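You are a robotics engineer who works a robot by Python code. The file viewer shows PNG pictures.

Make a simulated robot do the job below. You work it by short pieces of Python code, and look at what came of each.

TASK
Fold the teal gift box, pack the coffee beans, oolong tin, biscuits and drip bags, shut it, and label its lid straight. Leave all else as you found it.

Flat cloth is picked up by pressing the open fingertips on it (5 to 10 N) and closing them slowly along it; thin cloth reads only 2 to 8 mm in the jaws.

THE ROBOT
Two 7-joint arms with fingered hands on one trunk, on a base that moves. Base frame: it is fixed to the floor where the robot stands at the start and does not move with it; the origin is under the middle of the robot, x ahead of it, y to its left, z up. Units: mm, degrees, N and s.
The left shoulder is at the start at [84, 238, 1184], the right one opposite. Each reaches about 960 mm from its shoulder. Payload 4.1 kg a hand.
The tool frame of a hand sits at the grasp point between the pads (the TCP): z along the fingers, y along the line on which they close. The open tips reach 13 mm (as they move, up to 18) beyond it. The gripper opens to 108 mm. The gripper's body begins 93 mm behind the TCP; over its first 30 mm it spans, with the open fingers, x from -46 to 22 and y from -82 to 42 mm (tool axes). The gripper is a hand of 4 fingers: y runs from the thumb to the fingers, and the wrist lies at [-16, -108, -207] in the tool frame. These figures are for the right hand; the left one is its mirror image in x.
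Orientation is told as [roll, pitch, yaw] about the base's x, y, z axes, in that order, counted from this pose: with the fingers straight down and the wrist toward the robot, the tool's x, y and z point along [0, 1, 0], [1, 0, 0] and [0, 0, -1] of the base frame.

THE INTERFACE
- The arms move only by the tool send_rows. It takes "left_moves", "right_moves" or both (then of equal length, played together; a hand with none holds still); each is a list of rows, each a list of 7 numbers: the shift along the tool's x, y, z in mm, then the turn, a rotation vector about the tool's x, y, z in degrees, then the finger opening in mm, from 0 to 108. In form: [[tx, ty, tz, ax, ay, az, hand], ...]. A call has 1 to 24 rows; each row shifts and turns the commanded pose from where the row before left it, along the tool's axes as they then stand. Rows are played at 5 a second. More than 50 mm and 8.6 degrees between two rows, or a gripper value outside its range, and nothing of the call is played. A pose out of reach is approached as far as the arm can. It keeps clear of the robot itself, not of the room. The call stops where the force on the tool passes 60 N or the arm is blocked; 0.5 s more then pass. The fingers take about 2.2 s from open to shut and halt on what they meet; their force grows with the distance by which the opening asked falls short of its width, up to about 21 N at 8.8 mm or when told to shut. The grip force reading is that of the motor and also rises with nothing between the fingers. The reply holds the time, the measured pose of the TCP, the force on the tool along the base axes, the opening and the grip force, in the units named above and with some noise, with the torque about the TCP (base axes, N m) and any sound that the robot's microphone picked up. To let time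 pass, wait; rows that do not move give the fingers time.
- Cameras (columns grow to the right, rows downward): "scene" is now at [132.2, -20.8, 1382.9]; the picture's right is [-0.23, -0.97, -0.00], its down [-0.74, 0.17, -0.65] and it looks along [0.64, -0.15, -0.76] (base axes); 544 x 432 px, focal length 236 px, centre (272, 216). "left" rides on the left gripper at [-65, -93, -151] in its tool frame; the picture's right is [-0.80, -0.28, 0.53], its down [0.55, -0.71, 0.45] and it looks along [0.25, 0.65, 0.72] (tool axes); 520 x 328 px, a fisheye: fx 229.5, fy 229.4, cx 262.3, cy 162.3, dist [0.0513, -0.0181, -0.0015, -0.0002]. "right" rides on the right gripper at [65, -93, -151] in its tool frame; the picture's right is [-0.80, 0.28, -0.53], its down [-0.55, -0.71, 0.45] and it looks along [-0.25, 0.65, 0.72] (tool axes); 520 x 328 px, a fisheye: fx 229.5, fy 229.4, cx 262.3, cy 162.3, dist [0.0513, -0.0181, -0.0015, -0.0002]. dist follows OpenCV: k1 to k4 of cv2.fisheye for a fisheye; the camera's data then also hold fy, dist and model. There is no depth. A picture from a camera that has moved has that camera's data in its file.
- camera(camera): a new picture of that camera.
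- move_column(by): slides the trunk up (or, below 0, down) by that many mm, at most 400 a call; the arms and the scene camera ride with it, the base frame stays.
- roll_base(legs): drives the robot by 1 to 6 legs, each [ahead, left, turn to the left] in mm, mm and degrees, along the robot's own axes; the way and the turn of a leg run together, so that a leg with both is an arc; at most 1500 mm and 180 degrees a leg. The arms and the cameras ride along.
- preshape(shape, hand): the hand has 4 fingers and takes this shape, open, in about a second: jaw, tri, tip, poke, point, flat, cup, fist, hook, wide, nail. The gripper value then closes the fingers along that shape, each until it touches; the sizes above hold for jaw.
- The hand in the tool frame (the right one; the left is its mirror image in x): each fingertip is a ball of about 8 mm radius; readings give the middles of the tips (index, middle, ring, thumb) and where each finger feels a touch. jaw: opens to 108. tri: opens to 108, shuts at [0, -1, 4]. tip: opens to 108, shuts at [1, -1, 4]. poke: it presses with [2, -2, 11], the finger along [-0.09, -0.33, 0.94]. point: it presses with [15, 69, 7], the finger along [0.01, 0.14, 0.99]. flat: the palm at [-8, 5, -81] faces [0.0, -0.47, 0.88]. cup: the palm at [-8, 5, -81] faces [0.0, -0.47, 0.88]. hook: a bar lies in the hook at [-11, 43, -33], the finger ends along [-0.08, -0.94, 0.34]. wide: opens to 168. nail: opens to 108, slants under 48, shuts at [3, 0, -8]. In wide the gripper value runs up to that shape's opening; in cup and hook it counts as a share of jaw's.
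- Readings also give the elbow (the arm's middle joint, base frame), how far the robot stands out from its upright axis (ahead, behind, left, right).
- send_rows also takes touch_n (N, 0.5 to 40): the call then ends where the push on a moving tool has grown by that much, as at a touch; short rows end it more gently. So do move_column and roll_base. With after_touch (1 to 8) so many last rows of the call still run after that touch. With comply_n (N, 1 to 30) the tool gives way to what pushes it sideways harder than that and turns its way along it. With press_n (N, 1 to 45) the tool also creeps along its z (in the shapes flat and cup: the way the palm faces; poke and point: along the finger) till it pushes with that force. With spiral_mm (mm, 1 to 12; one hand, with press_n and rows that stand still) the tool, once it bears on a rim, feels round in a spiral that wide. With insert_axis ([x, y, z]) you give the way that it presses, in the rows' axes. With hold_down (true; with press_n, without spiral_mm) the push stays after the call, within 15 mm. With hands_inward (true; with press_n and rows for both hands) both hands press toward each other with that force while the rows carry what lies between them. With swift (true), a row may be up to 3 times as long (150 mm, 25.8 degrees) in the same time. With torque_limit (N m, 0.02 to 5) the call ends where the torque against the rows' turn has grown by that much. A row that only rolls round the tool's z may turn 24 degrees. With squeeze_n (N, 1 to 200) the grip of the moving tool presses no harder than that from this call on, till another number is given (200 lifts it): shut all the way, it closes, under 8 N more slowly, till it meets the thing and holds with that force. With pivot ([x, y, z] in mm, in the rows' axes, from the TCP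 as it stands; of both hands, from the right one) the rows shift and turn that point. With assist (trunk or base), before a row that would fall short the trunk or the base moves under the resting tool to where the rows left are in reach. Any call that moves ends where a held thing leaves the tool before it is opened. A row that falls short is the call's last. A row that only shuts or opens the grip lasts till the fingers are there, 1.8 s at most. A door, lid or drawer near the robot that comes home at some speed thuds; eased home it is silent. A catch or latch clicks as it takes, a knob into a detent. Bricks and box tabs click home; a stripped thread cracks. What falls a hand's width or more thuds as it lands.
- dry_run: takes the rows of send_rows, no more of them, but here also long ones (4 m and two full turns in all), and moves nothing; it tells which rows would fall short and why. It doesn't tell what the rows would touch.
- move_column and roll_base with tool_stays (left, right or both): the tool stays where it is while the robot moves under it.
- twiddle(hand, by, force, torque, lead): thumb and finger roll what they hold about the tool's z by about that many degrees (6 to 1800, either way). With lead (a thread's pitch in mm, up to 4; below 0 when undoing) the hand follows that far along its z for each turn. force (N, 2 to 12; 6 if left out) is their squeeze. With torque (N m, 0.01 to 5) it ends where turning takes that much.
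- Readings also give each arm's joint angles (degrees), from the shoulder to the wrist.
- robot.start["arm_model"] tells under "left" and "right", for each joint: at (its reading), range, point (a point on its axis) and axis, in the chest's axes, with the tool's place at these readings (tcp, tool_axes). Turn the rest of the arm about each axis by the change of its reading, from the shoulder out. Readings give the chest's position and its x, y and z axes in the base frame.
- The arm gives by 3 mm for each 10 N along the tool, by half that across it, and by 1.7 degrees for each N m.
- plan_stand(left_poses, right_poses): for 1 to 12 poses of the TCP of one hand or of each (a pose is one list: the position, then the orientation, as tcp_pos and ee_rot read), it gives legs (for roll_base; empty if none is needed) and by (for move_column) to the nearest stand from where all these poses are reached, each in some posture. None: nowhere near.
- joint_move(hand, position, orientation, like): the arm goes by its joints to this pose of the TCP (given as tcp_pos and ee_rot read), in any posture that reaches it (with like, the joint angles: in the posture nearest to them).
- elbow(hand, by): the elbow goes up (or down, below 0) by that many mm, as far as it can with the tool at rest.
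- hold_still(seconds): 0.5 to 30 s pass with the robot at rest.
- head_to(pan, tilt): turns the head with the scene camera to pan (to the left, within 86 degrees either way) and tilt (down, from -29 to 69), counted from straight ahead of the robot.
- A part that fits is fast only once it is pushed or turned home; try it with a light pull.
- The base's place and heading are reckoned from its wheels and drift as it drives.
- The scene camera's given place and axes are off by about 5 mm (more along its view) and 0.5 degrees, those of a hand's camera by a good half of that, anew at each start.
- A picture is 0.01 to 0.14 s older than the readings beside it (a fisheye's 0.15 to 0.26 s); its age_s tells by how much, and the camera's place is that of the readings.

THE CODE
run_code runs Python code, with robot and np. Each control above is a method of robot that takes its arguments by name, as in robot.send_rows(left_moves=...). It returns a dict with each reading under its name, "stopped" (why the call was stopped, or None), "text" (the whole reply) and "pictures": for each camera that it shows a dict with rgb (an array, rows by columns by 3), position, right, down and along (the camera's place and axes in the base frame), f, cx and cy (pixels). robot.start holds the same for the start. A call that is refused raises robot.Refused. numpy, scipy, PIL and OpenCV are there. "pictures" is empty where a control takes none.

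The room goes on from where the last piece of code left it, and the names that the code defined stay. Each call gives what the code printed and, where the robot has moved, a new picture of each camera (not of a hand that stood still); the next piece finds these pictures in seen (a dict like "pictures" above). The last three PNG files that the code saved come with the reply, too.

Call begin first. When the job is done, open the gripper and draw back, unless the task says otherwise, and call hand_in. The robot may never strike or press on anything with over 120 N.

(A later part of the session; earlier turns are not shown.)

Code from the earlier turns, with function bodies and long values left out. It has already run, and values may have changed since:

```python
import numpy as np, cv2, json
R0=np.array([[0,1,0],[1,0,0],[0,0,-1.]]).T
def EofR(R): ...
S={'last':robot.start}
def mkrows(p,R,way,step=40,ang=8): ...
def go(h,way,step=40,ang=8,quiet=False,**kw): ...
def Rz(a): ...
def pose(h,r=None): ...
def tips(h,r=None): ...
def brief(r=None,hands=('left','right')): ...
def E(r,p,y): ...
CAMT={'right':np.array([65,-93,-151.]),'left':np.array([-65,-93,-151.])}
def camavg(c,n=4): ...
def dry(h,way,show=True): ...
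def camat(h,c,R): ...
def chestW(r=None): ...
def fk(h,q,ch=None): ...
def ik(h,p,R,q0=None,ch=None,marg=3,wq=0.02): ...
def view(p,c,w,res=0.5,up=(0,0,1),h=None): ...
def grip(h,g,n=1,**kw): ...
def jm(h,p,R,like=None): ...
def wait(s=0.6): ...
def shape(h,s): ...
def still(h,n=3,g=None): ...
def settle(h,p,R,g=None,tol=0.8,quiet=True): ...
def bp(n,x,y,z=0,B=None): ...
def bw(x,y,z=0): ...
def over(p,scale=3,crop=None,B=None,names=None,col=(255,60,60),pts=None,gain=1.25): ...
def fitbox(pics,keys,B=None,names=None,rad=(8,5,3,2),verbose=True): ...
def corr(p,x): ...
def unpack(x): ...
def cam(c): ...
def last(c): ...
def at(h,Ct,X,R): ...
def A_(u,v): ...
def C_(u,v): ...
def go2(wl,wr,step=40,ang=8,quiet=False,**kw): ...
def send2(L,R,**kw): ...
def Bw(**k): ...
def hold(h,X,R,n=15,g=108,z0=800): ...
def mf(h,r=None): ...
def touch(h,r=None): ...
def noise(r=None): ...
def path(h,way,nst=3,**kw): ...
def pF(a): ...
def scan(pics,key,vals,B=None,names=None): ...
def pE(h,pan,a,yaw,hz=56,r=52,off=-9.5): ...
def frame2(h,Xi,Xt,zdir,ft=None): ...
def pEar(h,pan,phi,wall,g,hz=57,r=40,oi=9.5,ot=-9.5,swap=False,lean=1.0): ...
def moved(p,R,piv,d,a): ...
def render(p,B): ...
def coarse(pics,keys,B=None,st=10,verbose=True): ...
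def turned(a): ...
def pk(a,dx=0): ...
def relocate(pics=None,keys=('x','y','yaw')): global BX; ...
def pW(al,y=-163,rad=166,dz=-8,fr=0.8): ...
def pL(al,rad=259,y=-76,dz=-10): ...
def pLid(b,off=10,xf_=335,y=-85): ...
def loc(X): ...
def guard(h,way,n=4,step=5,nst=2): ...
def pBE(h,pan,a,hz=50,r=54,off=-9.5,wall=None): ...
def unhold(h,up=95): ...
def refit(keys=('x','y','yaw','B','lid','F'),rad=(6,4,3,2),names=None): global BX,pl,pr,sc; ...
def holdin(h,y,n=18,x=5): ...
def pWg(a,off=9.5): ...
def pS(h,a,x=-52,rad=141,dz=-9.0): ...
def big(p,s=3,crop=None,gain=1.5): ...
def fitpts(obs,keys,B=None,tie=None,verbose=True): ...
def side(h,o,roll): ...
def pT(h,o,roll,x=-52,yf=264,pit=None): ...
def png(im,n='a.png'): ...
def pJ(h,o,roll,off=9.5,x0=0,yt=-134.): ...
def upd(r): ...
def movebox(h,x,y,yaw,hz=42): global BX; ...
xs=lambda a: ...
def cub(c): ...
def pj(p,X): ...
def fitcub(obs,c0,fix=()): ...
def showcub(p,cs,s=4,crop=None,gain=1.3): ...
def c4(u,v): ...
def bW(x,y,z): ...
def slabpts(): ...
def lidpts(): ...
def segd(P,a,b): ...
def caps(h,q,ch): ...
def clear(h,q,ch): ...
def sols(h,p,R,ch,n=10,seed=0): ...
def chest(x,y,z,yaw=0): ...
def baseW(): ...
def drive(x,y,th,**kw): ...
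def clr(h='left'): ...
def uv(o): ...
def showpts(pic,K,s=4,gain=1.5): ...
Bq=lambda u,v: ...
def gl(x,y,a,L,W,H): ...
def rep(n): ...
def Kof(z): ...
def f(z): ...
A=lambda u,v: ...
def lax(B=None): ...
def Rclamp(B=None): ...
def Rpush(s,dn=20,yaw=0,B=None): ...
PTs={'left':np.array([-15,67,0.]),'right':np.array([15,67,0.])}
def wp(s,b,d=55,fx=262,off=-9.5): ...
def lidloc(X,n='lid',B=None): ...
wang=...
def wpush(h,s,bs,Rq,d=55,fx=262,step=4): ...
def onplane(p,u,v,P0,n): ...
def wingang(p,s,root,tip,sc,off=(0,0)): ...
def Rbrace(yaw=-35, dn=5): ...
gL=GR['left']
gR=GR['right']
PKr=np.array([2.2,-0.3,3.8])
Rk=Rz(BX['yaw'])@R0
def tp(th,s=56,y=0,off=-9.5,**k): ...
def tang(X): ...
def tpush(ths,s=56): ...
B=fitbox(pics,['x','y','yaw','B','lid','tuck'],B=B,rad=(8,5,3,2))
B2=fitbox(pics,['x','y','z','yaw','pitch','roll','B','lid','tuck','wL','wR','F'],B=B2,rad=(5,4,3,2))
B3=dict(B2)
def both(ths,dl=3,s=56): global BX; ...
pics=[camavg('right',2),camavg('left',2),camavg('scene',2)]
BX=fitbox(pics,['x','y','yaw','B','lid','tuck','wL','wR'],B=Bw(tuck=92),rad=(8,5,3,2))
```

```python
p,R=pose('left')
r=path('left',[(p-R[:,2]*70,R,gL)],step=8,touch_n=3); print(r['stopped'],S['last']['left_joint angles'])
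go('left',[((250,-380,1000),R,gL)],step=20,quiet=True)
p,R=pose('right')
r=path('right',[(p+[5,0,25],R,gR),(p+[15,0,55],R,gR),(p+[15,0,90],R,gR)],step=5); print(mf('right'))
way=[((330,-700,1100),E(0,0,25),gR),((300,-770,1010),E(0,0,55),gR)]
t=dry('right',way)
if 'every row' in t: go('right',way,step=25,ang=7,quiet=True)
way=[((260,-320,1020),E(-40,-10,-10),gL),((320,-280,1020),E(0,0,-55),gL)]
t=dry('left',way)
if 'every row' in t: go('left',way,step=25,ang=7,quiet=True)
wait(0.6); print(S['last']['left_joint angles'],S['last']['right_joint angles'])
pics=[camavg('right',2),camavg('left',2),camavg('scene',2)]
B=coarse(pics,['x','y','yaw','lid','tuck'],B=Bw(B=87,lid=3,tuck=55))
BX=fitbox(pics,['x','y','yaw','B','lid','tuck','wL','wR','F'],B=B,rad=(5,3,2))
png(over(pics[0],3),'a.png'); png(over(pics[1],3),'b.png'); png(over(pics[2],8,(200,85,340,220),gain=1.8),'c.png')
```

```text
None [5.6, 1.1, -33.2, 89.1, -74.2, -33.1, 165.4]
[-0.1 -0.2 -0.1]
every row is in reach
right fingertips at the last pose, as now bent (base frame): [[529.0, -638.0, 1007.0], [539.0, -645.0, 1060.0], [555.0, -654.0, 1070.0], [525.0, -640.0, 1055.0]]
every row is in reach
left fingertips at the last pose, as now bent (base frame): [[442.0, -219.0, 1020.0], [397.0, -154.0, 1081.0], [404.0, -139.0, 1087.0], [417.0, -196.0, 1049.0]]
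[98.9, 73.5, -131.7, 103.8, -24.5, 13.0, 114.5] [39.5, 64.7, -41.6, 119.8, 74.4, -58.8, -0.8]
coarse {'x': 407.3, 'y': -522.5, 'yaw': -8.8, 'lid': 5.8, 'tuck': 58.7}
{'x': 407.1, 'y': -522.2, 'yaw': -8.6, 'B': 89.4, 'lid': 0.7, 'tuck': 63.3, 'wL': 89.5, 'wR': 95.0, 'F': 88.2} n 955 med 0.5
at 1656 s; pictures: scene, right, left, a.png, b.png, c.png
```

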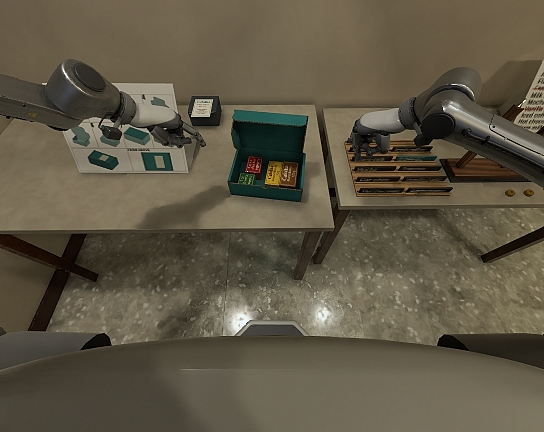

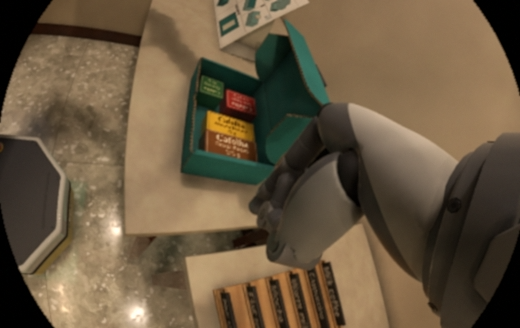

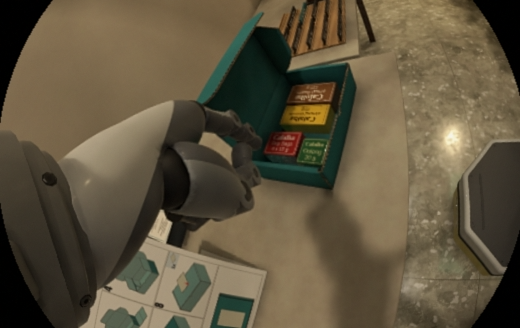

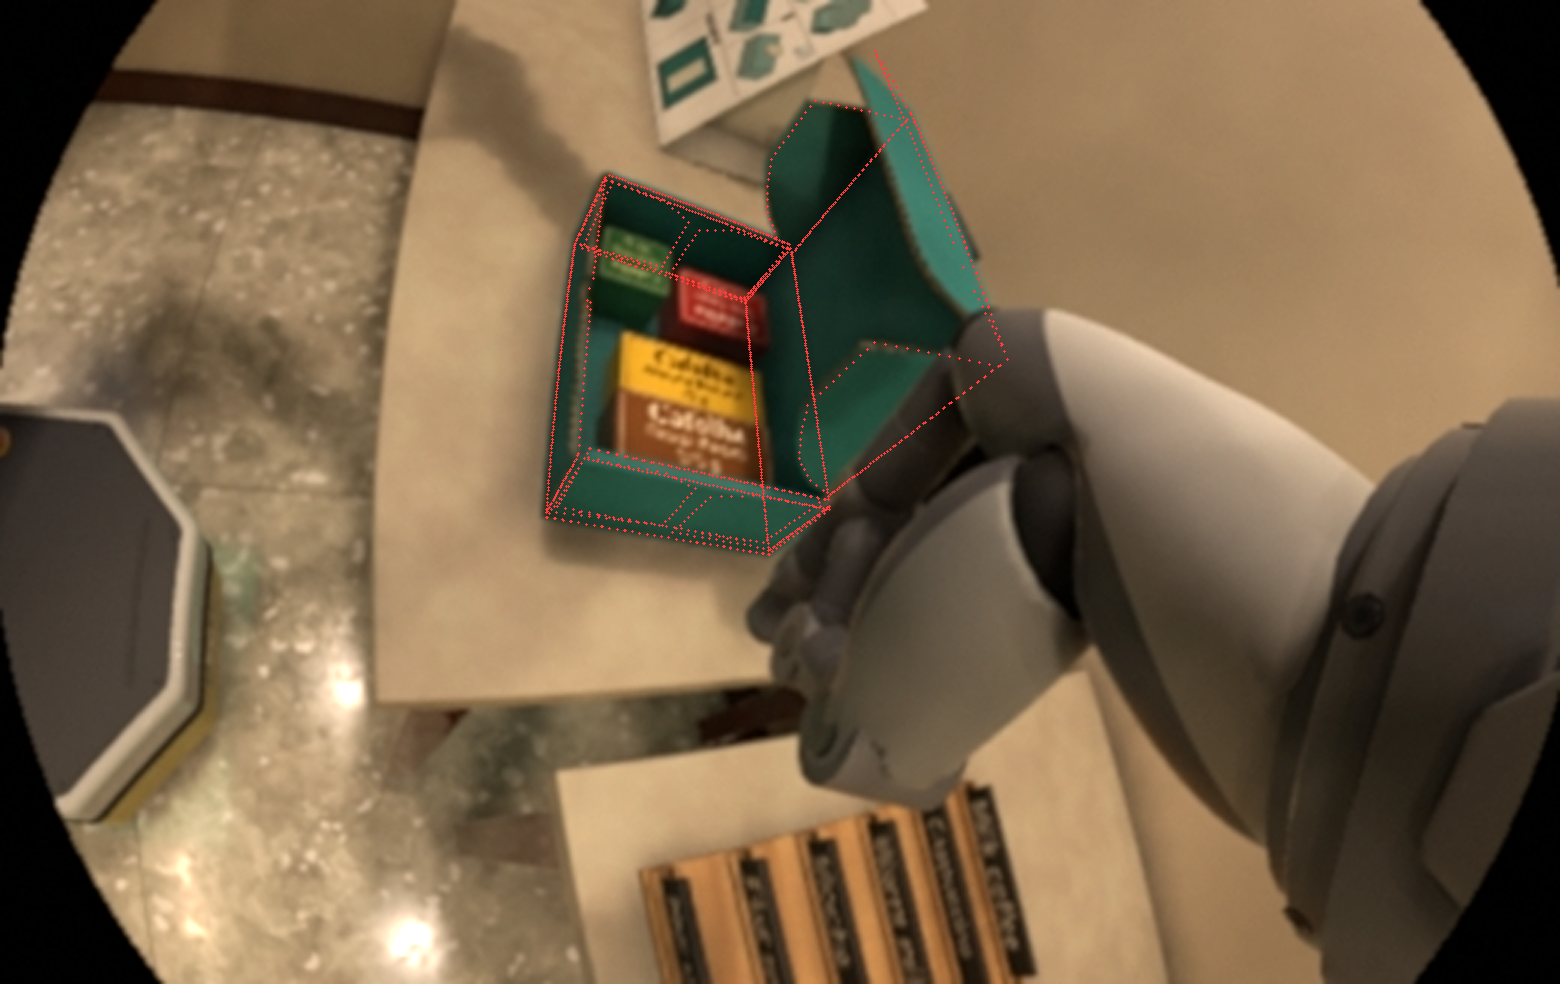

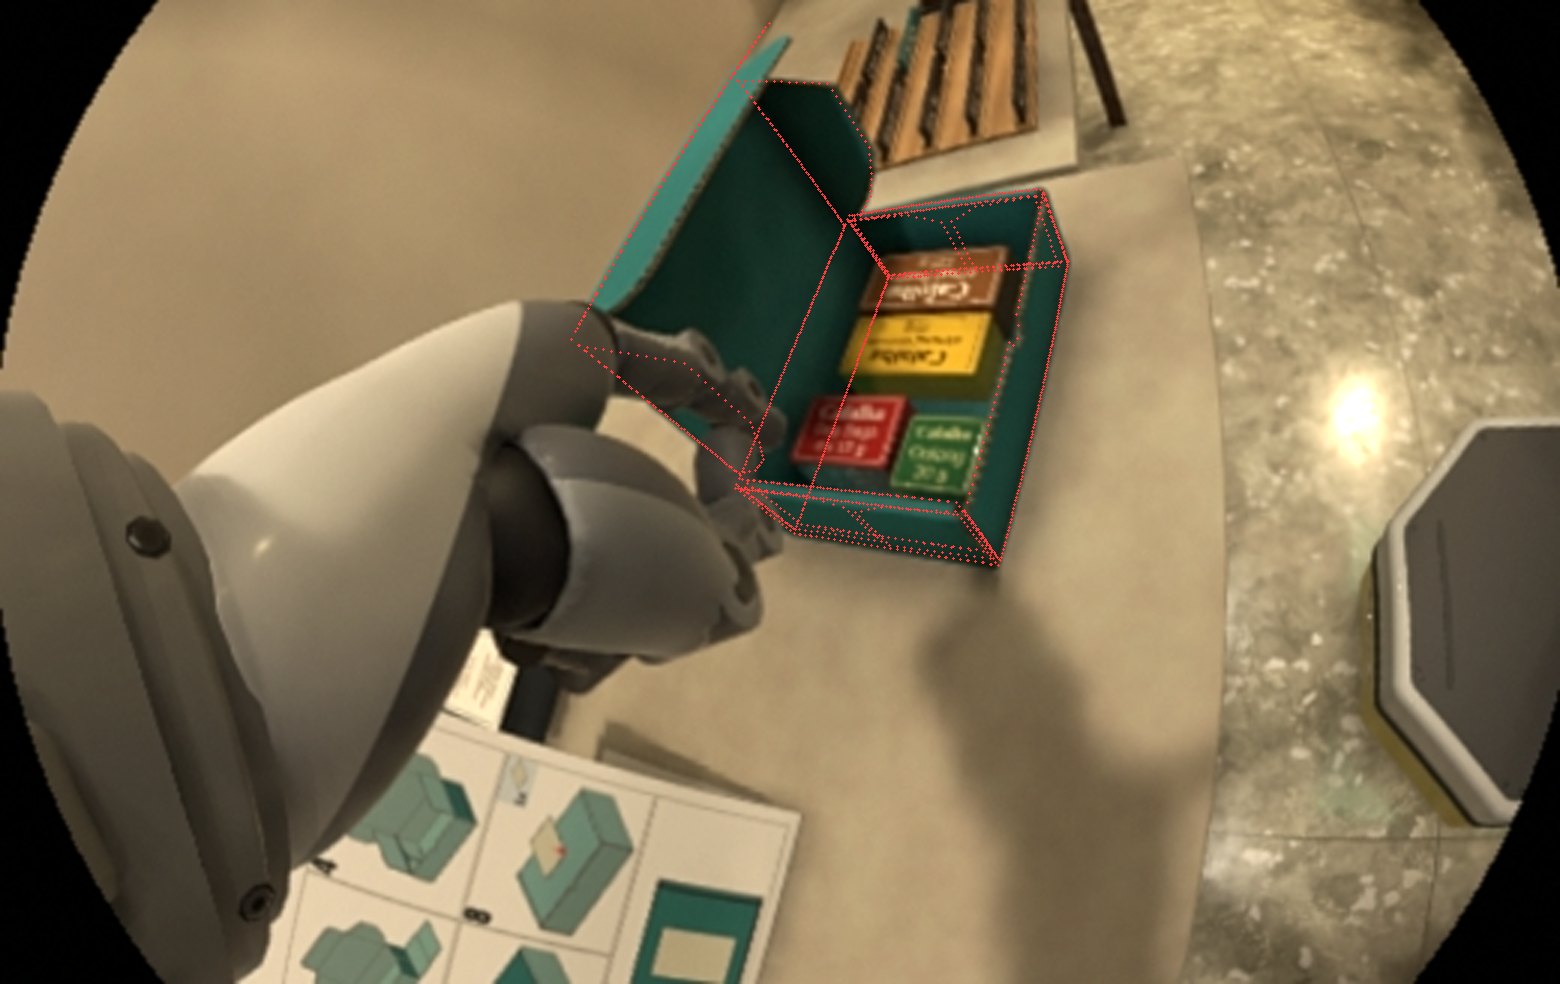

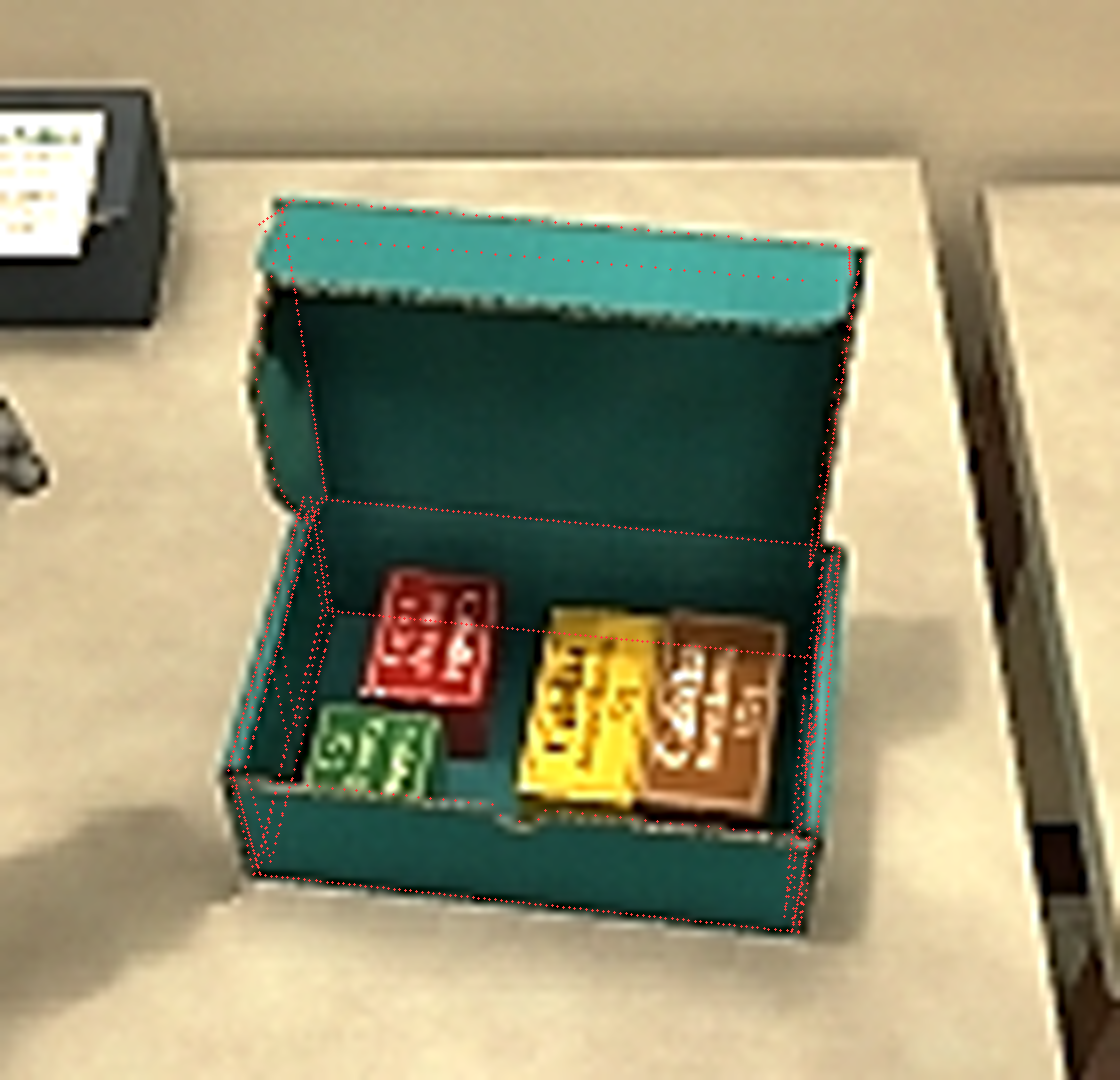

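```python
B=fitbox(pics,['tuck'],B=Bw(tuck=76),rad=(3,2),names=['tuck']); 
for th in (70,74,78): print(th,np.round((pj(pics[2],bp('tuck',381,0,0,Bw(tuck=th)))+.5-[200,85])*8),np.round((pj(pics[0],bp('tuck',381,0,0,Bw(tuck=th)))+.5)*3),np.round((pj(pics[1],bp('tuck',381,0,0,Bw(tuck=th)))+.5)*3))
ch=chestW(); qa=np.array(S['last']['left_joint angles']); pr=np.array([250,-240,1030.]); Rr=E(0,0,-40)
q,e,a=ik('left',pr,Rr,[19,45,-28,130,45,-75,21],ch); print(np.round(q),e)
print([tuple(np.round(fk('left',qa+(q-qa)*t,ch)[0]).astype(int).tolist()) for t in np.linspace(0,1,9)])
```

```text
{'tuck': 76.2} n 114 med 0.25
70 [545. 282.] [896. 137.] [714. 130.]
74 [545. 295.] [888. 142.] [721. 136.]
78 [545. 308.] [882. 147.] [728. 141.]
[ 16.  59. -14. 133.  62. -76.  13.] 0.002878315148251204
[(317, -280, 1023), (347, -353, 1042), (370, -395, 1064), (385, -407, 1078), (388, -396, 1082), (378, -368, 1074), (350, -330, 1060), (307, -287, 1044), (250, -240, 1030)]
at 1656 s; pictures: none, as the robot has not moved
```

```python
BX['tuck']=75.5
drive(-420,-518,-2)
ch=chestW(); qa=np.array(S['last']['left_joint angles']); pr=np.array([115,-240,1030.]); Rr=E(0,0,-40)
q,e,a=ik('left',pr,Rr,[19,45,-28,130,45,-75,21],ch); jm('left',pr,Rr,like=q)
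shape('right','jaw'); grip('right',55,1)
go('right',[((110,-790,1030),E(0,0,40),55)],step=25,quiet=True); print(S['last']['right_joint angles'])
drive(-190,-518,-2)
relocate(); brief()
pics=[camavg('right',2),camavg('left',2),camavg('scene',2)]
png(over(pics[0],2),'a.png'); png(over(pics[1],2),'b.png')
print(CAMT)
```

```text
None [-422.4 -519.4   -1.7]
t 1660.9 stopped None
  left [ 114.2 -240.3 1030.6] [  0.   -0.4 -39.9] F [ 0.2  0.8 -0.5] w 103.9 gf 0.0 point elb [-224.   37. 1119.]
   q [16.1, 60.0, -14.3, 133.2, 61.8, -74.5, 13.4]
[31.1, 72.0, -37.4, 132.9, 61.7, -59.0, 22.8]
None [-188.9 -519.4   -1.1]
coarse {'x': 406.9, 'y': -523.1, 'yaw': -9.1}
{'x': 406.7, 'y': -523.4, 'yaw': -9.3} n 909 med 0.71
frame {'th': 17.861457104284828, 'o': array([8.47, 1.73, 0.  ])}
t 1668.4 stopped None
  left [ 347.2 -234.9 1031. ] [ -0.1  -0.2 -39. ] F [-0.5 -1.5 -0.7] w 103.9 gf 0.0 point elb [   8.   35. 1123.]
  right [ 349.6 -787.  1031.6] [ 0.1 -0.1 40.8] F [-0.4 -0.2  0. ] w 54.5 gf 0.0 jaw elb [   29. -1107.  1211.]
{'right': array([  65.,  -93., -151.]), 'left': array([ -65.,  -93., -151.])}
at 1668 s; pictures: scene, right, left, a.png, b.png
```

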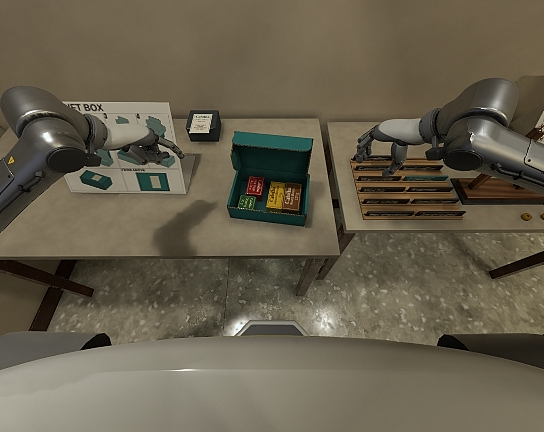

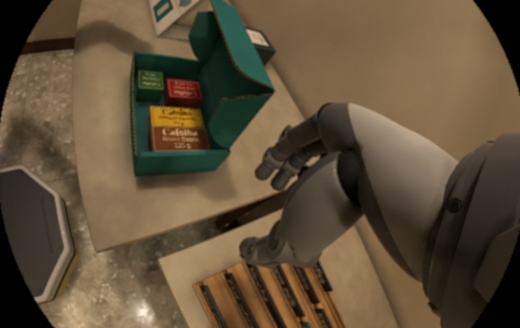

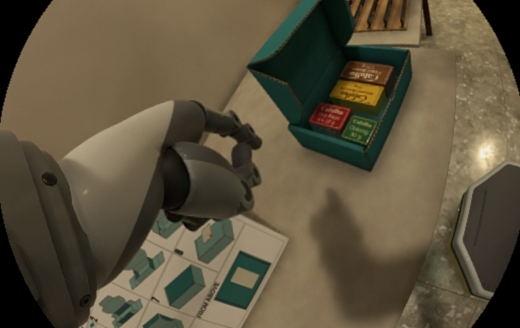

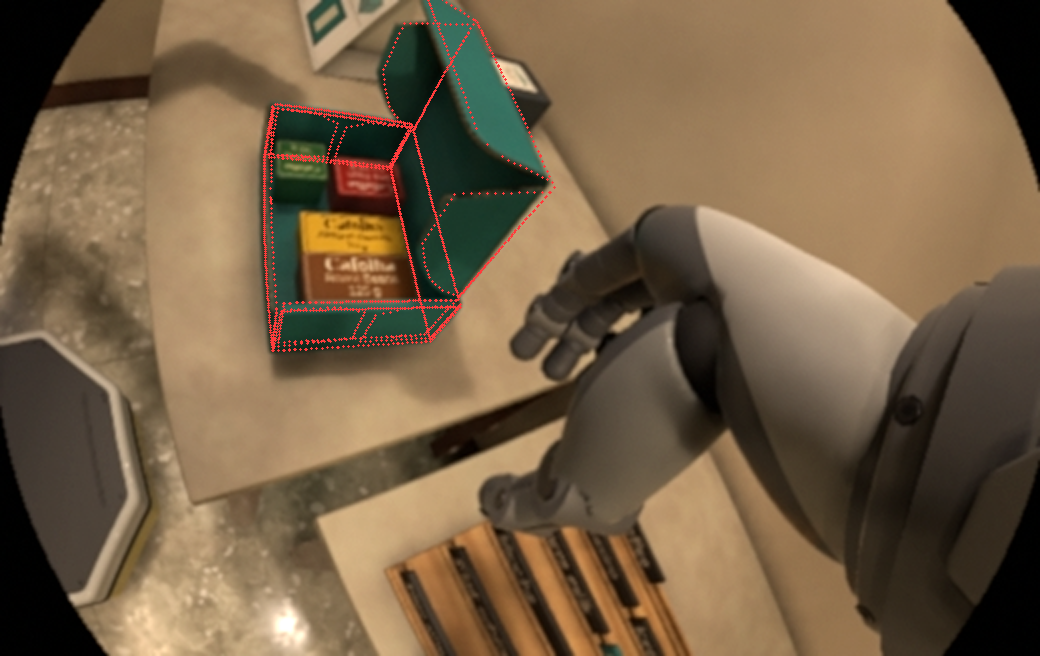

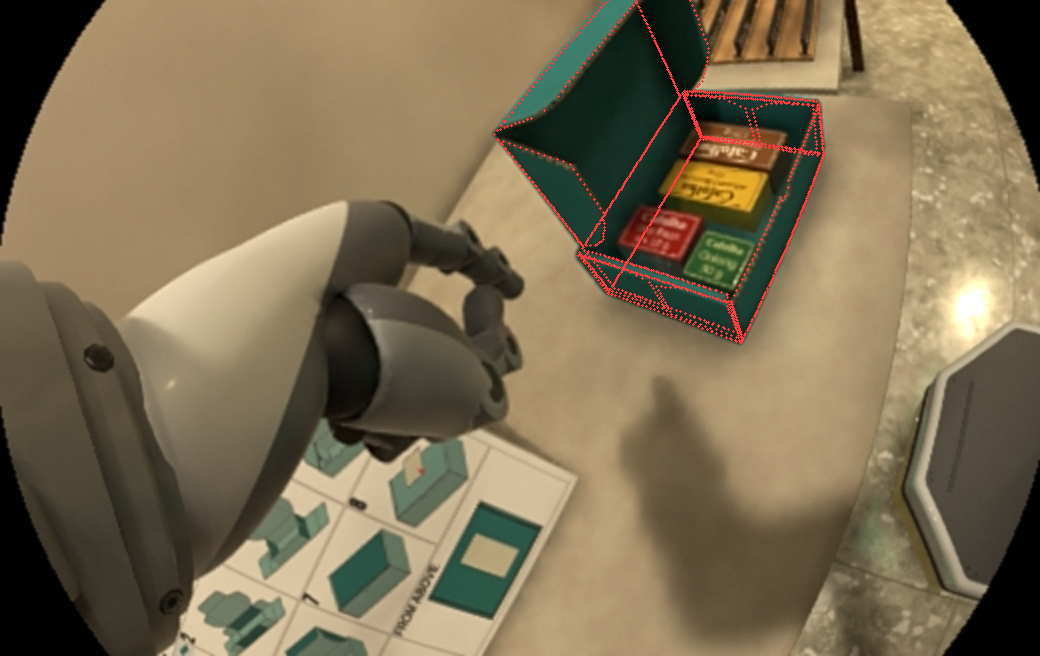

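```python
Rv=Rz(BX['yaw'])@R0
pl_=camat('left',bw(-150,116,290),Rv); pr_=camat('right',bw(-150,-116,290),Rv)
t=dry('left',[(pl_,Rv,gL)]); t2=dry('right',[(pr_,Rv,55)])
go('left',[(pl_+[-20,20,60],Rv,gL),(pl_,Rv,gL)],step=20,quiet=True); go('right',[(pr_+[-20,-20,60],Rv,55),(pr_,Rv,55)],step=20,quiet=True); wait(0.6)
a=camavg('left',4); b=camavg('right',4)
def vw(p,c,w,h,res=0.2,g=2.0): return np.clip(view(p,c,w,res,h=h).astype(float)*g,0,255).astype(np.uint8)
png(np.hstack([vw(a,bw(30,114,110),110,260),vw(b,bw(30,-114,110),110,260)]),'a.png')
pics=[b,a,camavg('scene',2)]
BX=fitbox(pics,['x','y','yaw','B','lid','F'],rad=(3,2))
```

```text
every row is in reach
left fingertips at the last pose, as now bent (base frame): [[539.0, -206.0, 920.0], [460.0, -193.0, 981.0], [455.0, -177.0, 987.0], [505.0, -208.0, 949.0]]
every row is in reach
right fingertips at the last pose, as now bent (base frame): [[564.0, -544.0, 917.0], [567.0, -561.0, 917.0], [570.0, -578.0, 921.0], [496.0, -566.0, 918.0]]
{'x': 406.3, 'y': -522.5, 'yaw': -8.2, 'B': 85.0, 'lid': 7.3, 'F': 85.0} n 785 med 0.5
at 1674 s; pictures: scene, right, left, a.png
```

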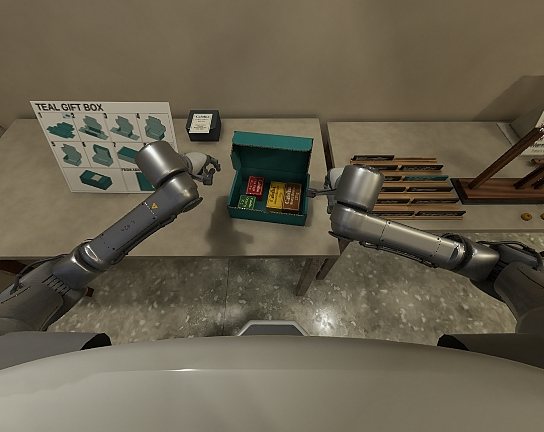

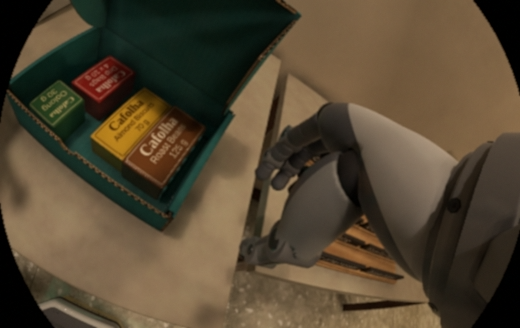

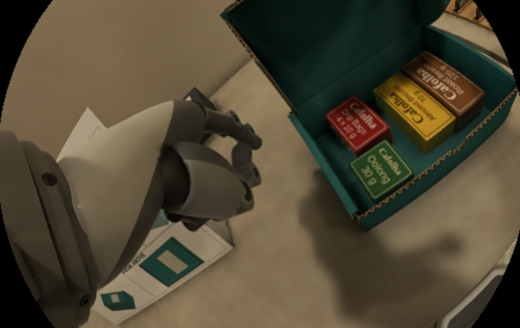

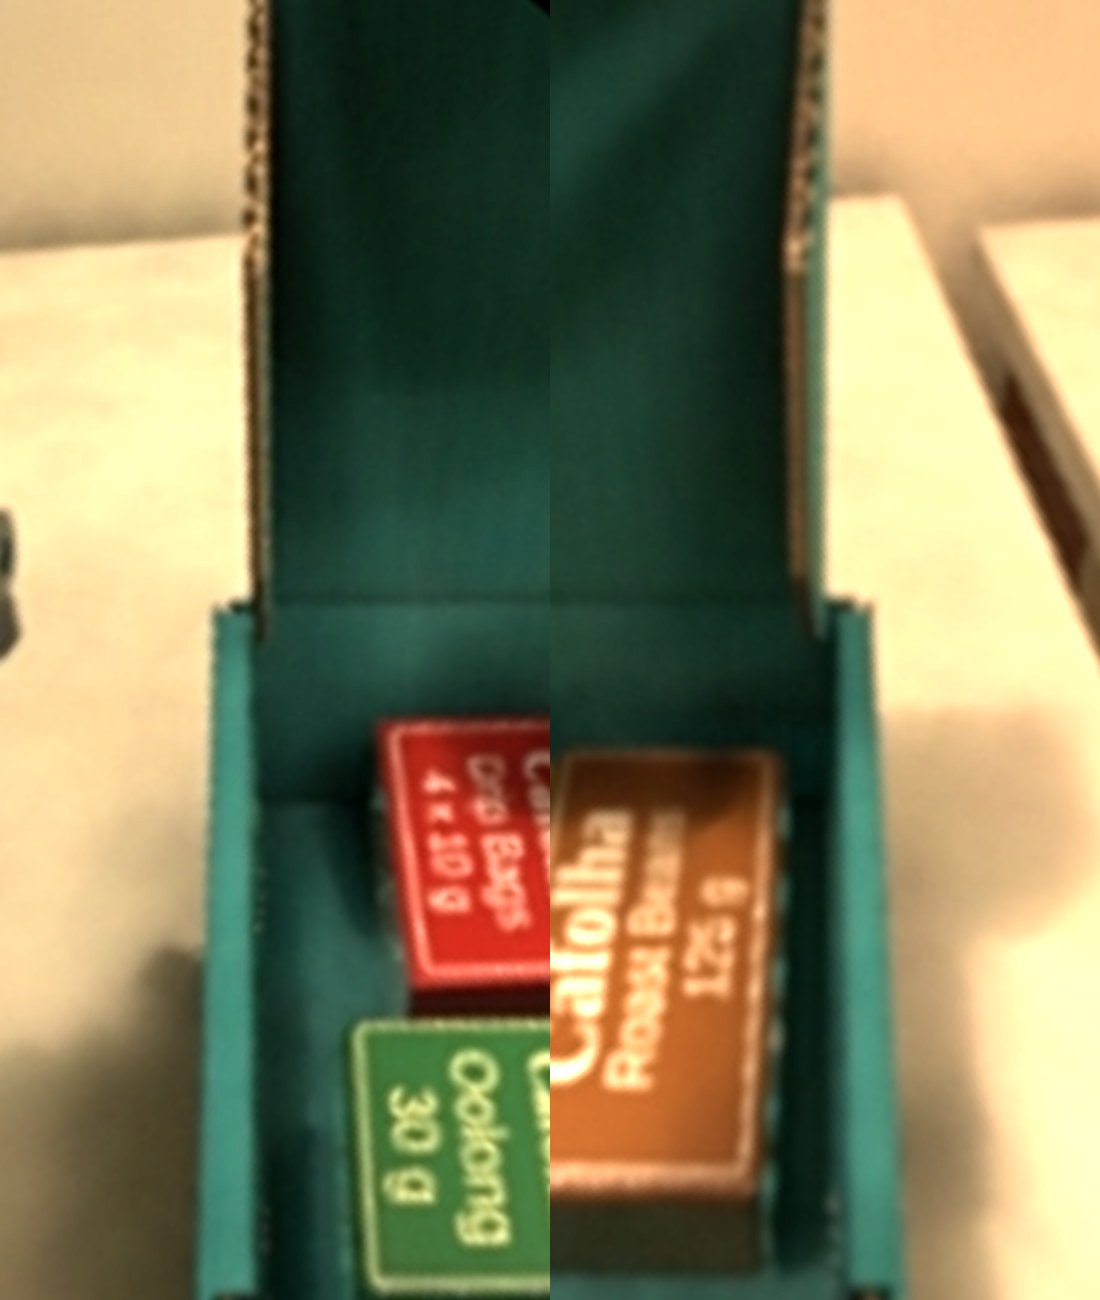

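```python
Rq=Rpush(1,25,0)
way=[(bw(-70,230,200),E(-35,0,-8),gL),(at('left',PTs['left'],wp(1,89,56,250,-35),Rq),Rq,gL)]
t=dry('left',way)
if 'every row' in t:
    go('left',way,step=20,ang=7,quiet=True); settle('left',*way[-1]); print(S['last']['left_joint angles'],wang(1,'left'))
    wpush('left',1,(92,102,110),Rq,d=56,fx=250)
    wait(5); print(mf('left'))
    wpush('left',1,(100,85,60),Rq,d=56,fx=250)
    go('left',[(bw(-70,230,200),E(-35,0,-8),gL),(pl_,Rv,gL)],step=20,ang=7,quiet=True); settle('left',pl_,Rv,gL); wait(0.5)
    a=camavg('left',4); b=camavg('right',4)
    pics=[b,a,camavg('scene',2)]
    BX=fitbox(pics,['x','y','yaw','B','lid','F'],rad=(5,3,2))
    png(np.hstack([vw(a,bw(30,114,110),110,260),vw(b,bw(30,-114,110),110,260)]),'a.png')
```

```text
every row is in reach
left fingertips at the last pose, as now bent (base frame): [[559.0, -218.0, 949.0], [474.0, -165.0, 948.0], [469.0, -153.0, 936.0], [521.0, -196.0, 956.0]]
[7.1, 31.8, -9.5, 108.1, 81.7, -50.4, 24.6] (65.6, 65.9)
92 (91.2, 57.7) [ 0.   0.4 -0.1] [-0.2  0.  -0.1] None
102 (102.3, 53.3) [-0.3  0.8 -0.2] [ 0.1 -0.   0.1] left_touch: [[-19.9, 75.6, 4.9], -, -, -]
110 (111.4, 61.4) [0.  1.  0.2] [-0.1  0.3  0. ] left_touch: [[-19.8, 69.7, 6.7], -, -, -]
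[-0.1  0.8  0.1]
100 (98.3, 55.9) [ 0.2  0.5 -0.1] [ 0.1 -0.  -0.1] left_touch: [[-19.8, 73.3, 7.0], -, -, -]
85 (87.0, 55.2) [-0.3  0.1  0.1] [ 0.2 -0.3  0.3] None
60 (57.7, 56.6) [-0.1  0.1 -0.2] [-0.4  0.2 -0.2] None
{'x': 406.2, 'y': -523.0, 'yaw': -8.2, 'B': 86.4, 'lid': 1.9, 'F': 84.6} n 779 med 0.51
at 1698 s; pictures: scene, left, a.png
```

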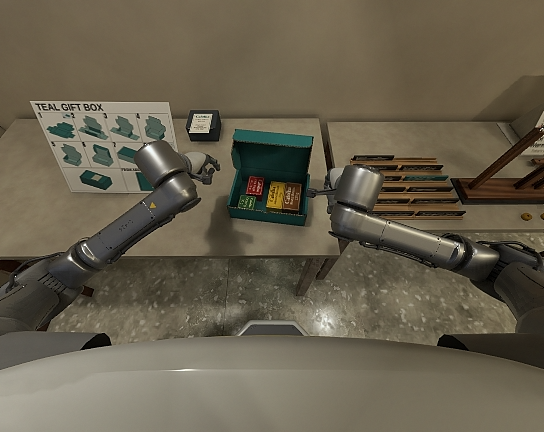

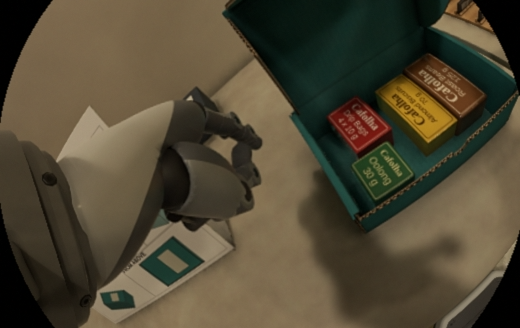

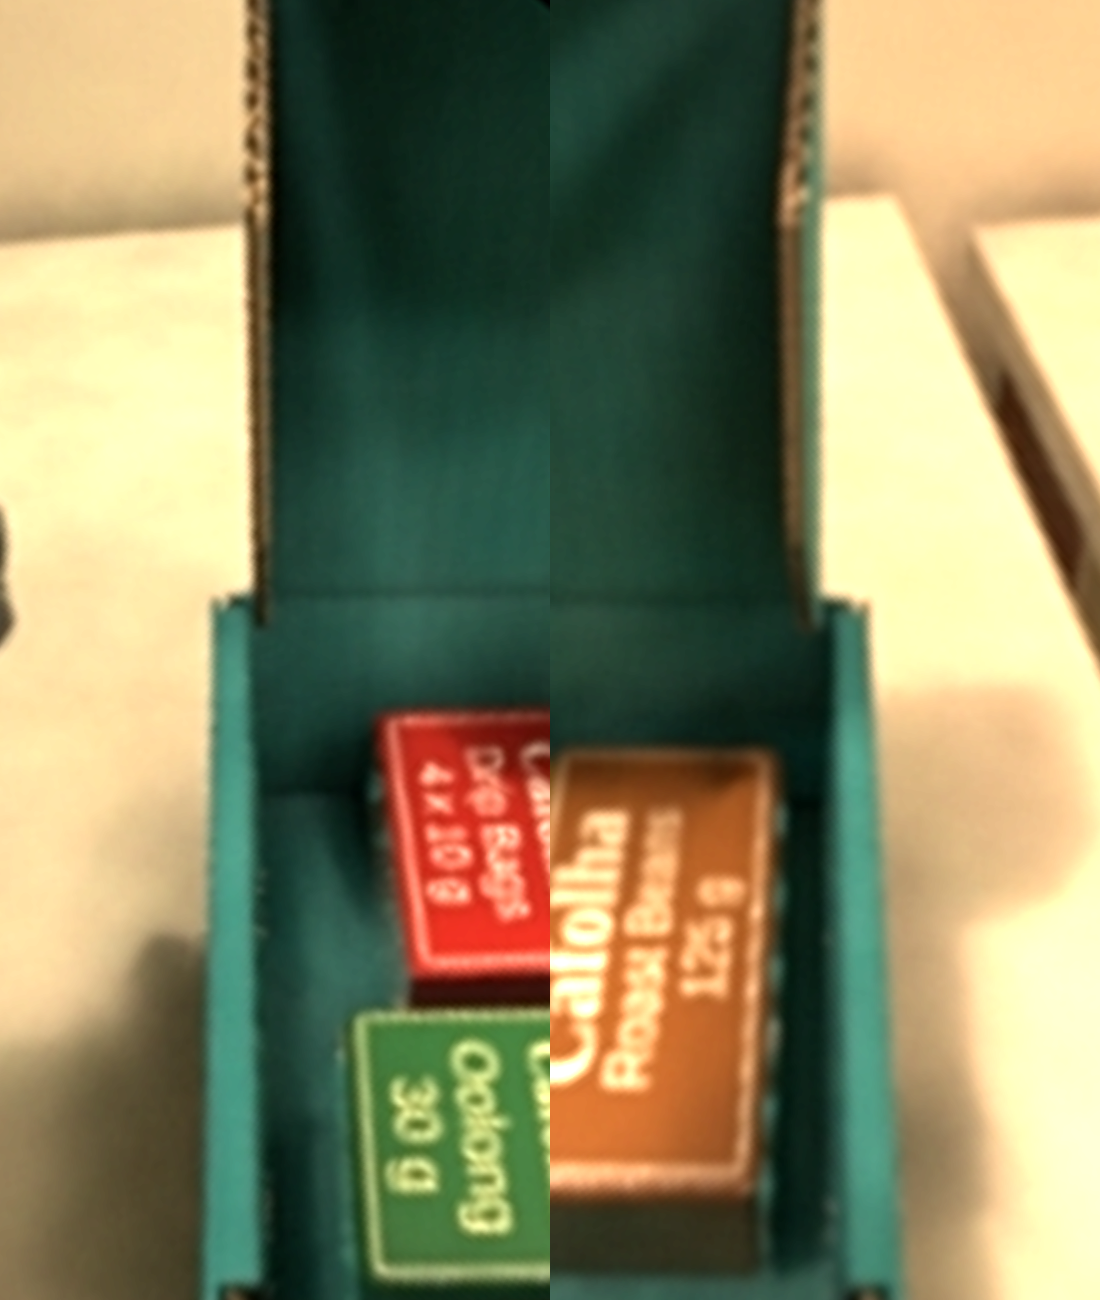

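```python
BX['wL']=90.0; BX['wR']=93.5
grip('right',50,2); wait(0.6); p,R=pose('right'); TR=(tips('right')-p)@R; print(TR)
def Vpose(lid,th,s=48,y=0,back=0,**k):
    B=Bw(lid=lid,tuck=th,**k); ex,ey,ez=lax(B)
    Xt=bp('tuck',312+s,y,-9.5,B); l=lidloc(Xt,B=B); D=TR[1,1]-TR[3,1]
    du=np.sqrt(D**2-(l[2]+9.5)**2); Xf=bp('lid',l[0]-du,y,-9.5,B)
    yy=(Xf-Xt)/np.linalg.norm(Xf-Xt); R=np.stack([ey,yy,np.cross(ey,yy)],1)
    return Xt-R@np.array([-8,TR[3,1],TR[3,2]])-R[:,2]*back,R,50
l0_=BX['lid']
way=[(bw(-20,-120,310),E(0,10,-8),50),Vpose(l0_,75.5,back=45),Vpose(l0_,75.5,back=8)]
print([(np.round(w[0]),np.round(EofR(w[1]))) for w in way])
t=dry('right',way+[Vpose(l,th) for l,th in((l0_,80),(20,90),(40,92),(60,100),(70,100))])
Rq=Rpush(1,25,0)
wg=[(bw(-70,230,200),E(-35,0,-8),gL),(at('left',PTs['left'],bw(45,145,102),Rq),Rq,gL),(at('left',PTs['left'],bw(45,121,102),Rq),Rq,gL)]
t2=dry('left',wg)
if 'every row' in t and 'every row' in t2:
    go('left',wg[:2],step=20,ang=7,quiet=True); settle('left',*wg[1]); r=path('left',wg[2:],step=3); print(np.round(loc(tips('left')[0]),1),touch('left'),mf('left'))
    p,R=pose('right'); go('right',[(p+[-20,0,150],R,50)]+way[:2],step=20,ang=6,quiet=True); settle('right',*way[1])
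    r=guard('right',way[2:],n=2,step=5); print(r['stopped'],lidloc(tips('right')[1]),lidloc(tips('right')[3],'tuck'),S['last']['right_joint angles'])
    a=camavg('left',2); b=camavg('right',2); png(over(a,2),'a.png'); png(over(b,2),'b.png')
```

```text
[[  8.   32.1   4.1]
 [ -9.8  33.3   3.4]
 [-27.3  32.3  -0.1]
 [ -3.1 -32.9   4.1]]
[(array([ 369., -639., 1092.]), array([-0., 10., -8.])), (array([ 509., -530., 1054.]), array([-0., 38., -8.])), (array([ 487., -527., 1024.]), array([-0., 38., -8.]))]
every row is in reach
right fingertips at the last pose, as now bent (base frame): [[526.0, -361.0, 917.0], [530.0, -379.0, 917.0], [531.0, -396.0, 920.0], [477.0, -381.0, 877.0]]
every row is in reach
left fingertips at the last pose, as now bent (base frame): [[579.0, -244.0, 882.0], [494.0, -191.0, 886.0], [489.0, -180.0, 875.0], [542.0, -222.0, 891.0]]
[ 45.7 121.2 104.4] left_touch: [[-20.4, 74.1, 6.3], -, -, -] [0.3 0.4 0.2]
   !! right hand out of reach, approached as far as the arm can: row 7 (row 7: joint 4, 6 at its end (1 is at the shoulder); short by 6.0 mm and 0.0 degrees)
STOP stopped in row 10 (right hand): the force on the tool changed by as much as was asked; the commanded pose now lies on the row's line, as far along as the tool got
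stopped in row 10 (right hand): the force on the tool changed by as much as was asked; the commanded pose now lies on the row's line, as far along as the tool got [301.3  -3.1 -14.8] [357.2   3.7 -17.2] [73.1, 20.1, -57.5, 72.0, 71.2, -98.5, 68.3]
at 1716 s; pictures: scene, right, left, a.png, b.png
```

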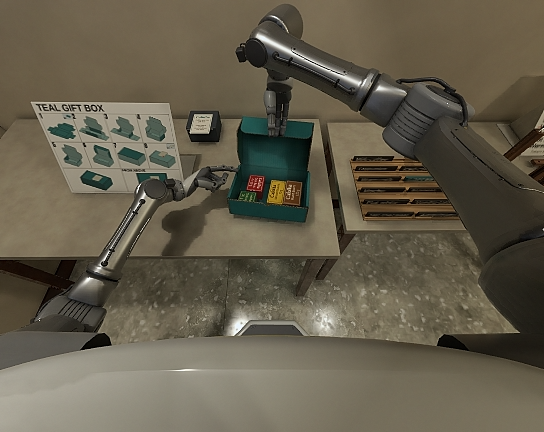

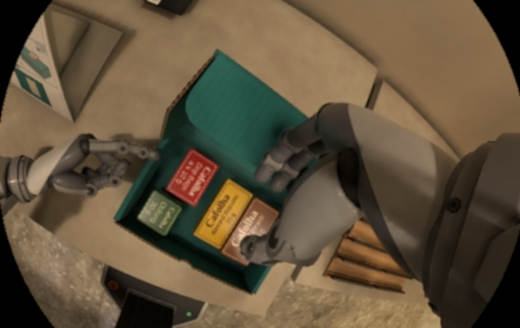

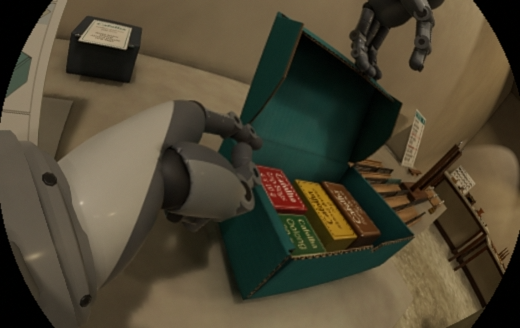

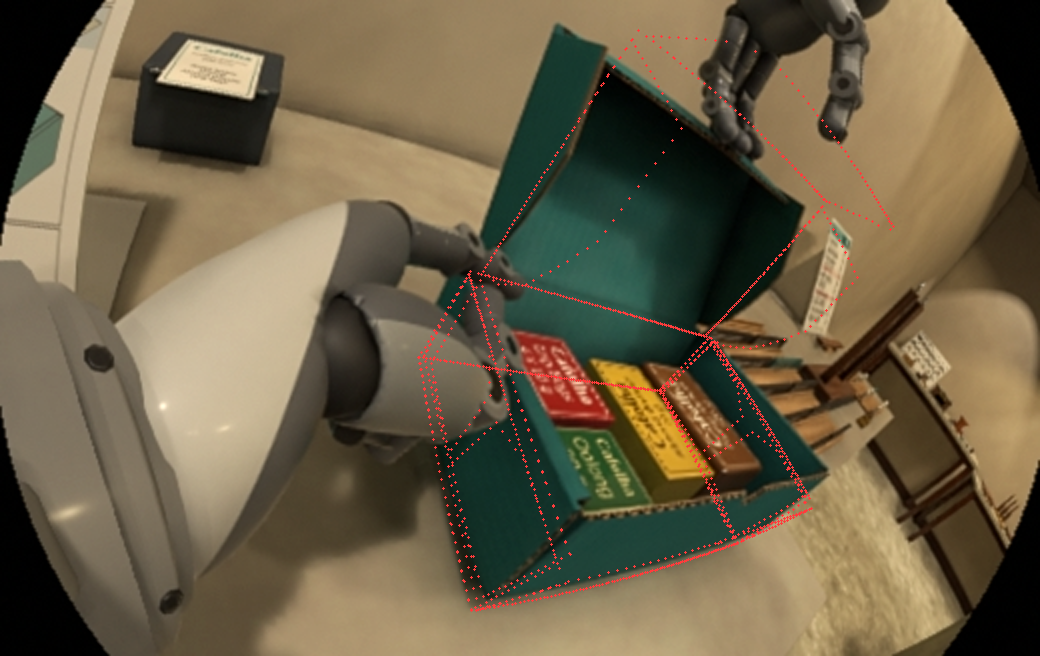

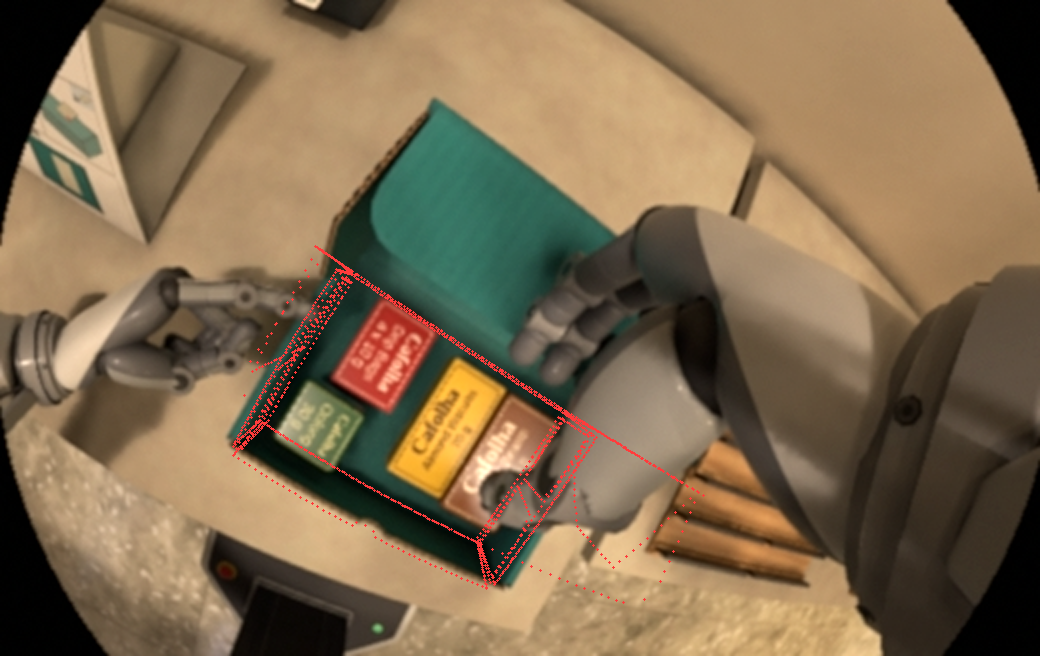

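```python
print(BX)
print(pose('right'),pose('left'))
```

```text
{'x': 406.17062097024103, 'y': -523.035627574781, 'yaw': -8.215140840798398, 'z': 781.5, 'F': 84.58456819879123, 'B': 86.43962629560924, 'lid': 1.861981022063229, 'tuck': 75.5, 'eFL': 88, 'eBL': 90, 'wL': 90.0, 'oL': 90, 'sL': 90, 'iL': 90, 'eFR': 92, 'eBR': 90, 'wR': 93.5, 'oR': 90, 'sR': 90, 'iR': 90, 'pitch': 0.0, 'roll': 0.0}
(array([ 486.56, -527.91, 1024.7 ]), array([[ 0.14,  0.79, -0.6 ],
       [ 0.99, -0.12,  0.08],
       [-0.01, -0.61, -0.79]])) (array([ 404.17, -394.3 ,  871.7 ]), array([[ 0.03,  0.99, -0.14],
       [ 0.42, -0.14, -0.9 ],
       [-0.91, -0.03, -0.42]]))
at 1716 s; pictures: none, as the robot has not moved
```

```python
ps=[camavg('scene',3),camavg('right',3),camavg('left',3)]
png(big(ps[0],3,gain=1.3),'a.png'); png(big(ps[1],3,gain=1.3),'b.png'); png(big(ps[2],3,gain=1.3),'c.png')
```

```text
at 1716 s; pictures: a.png, b.png, c.png
```

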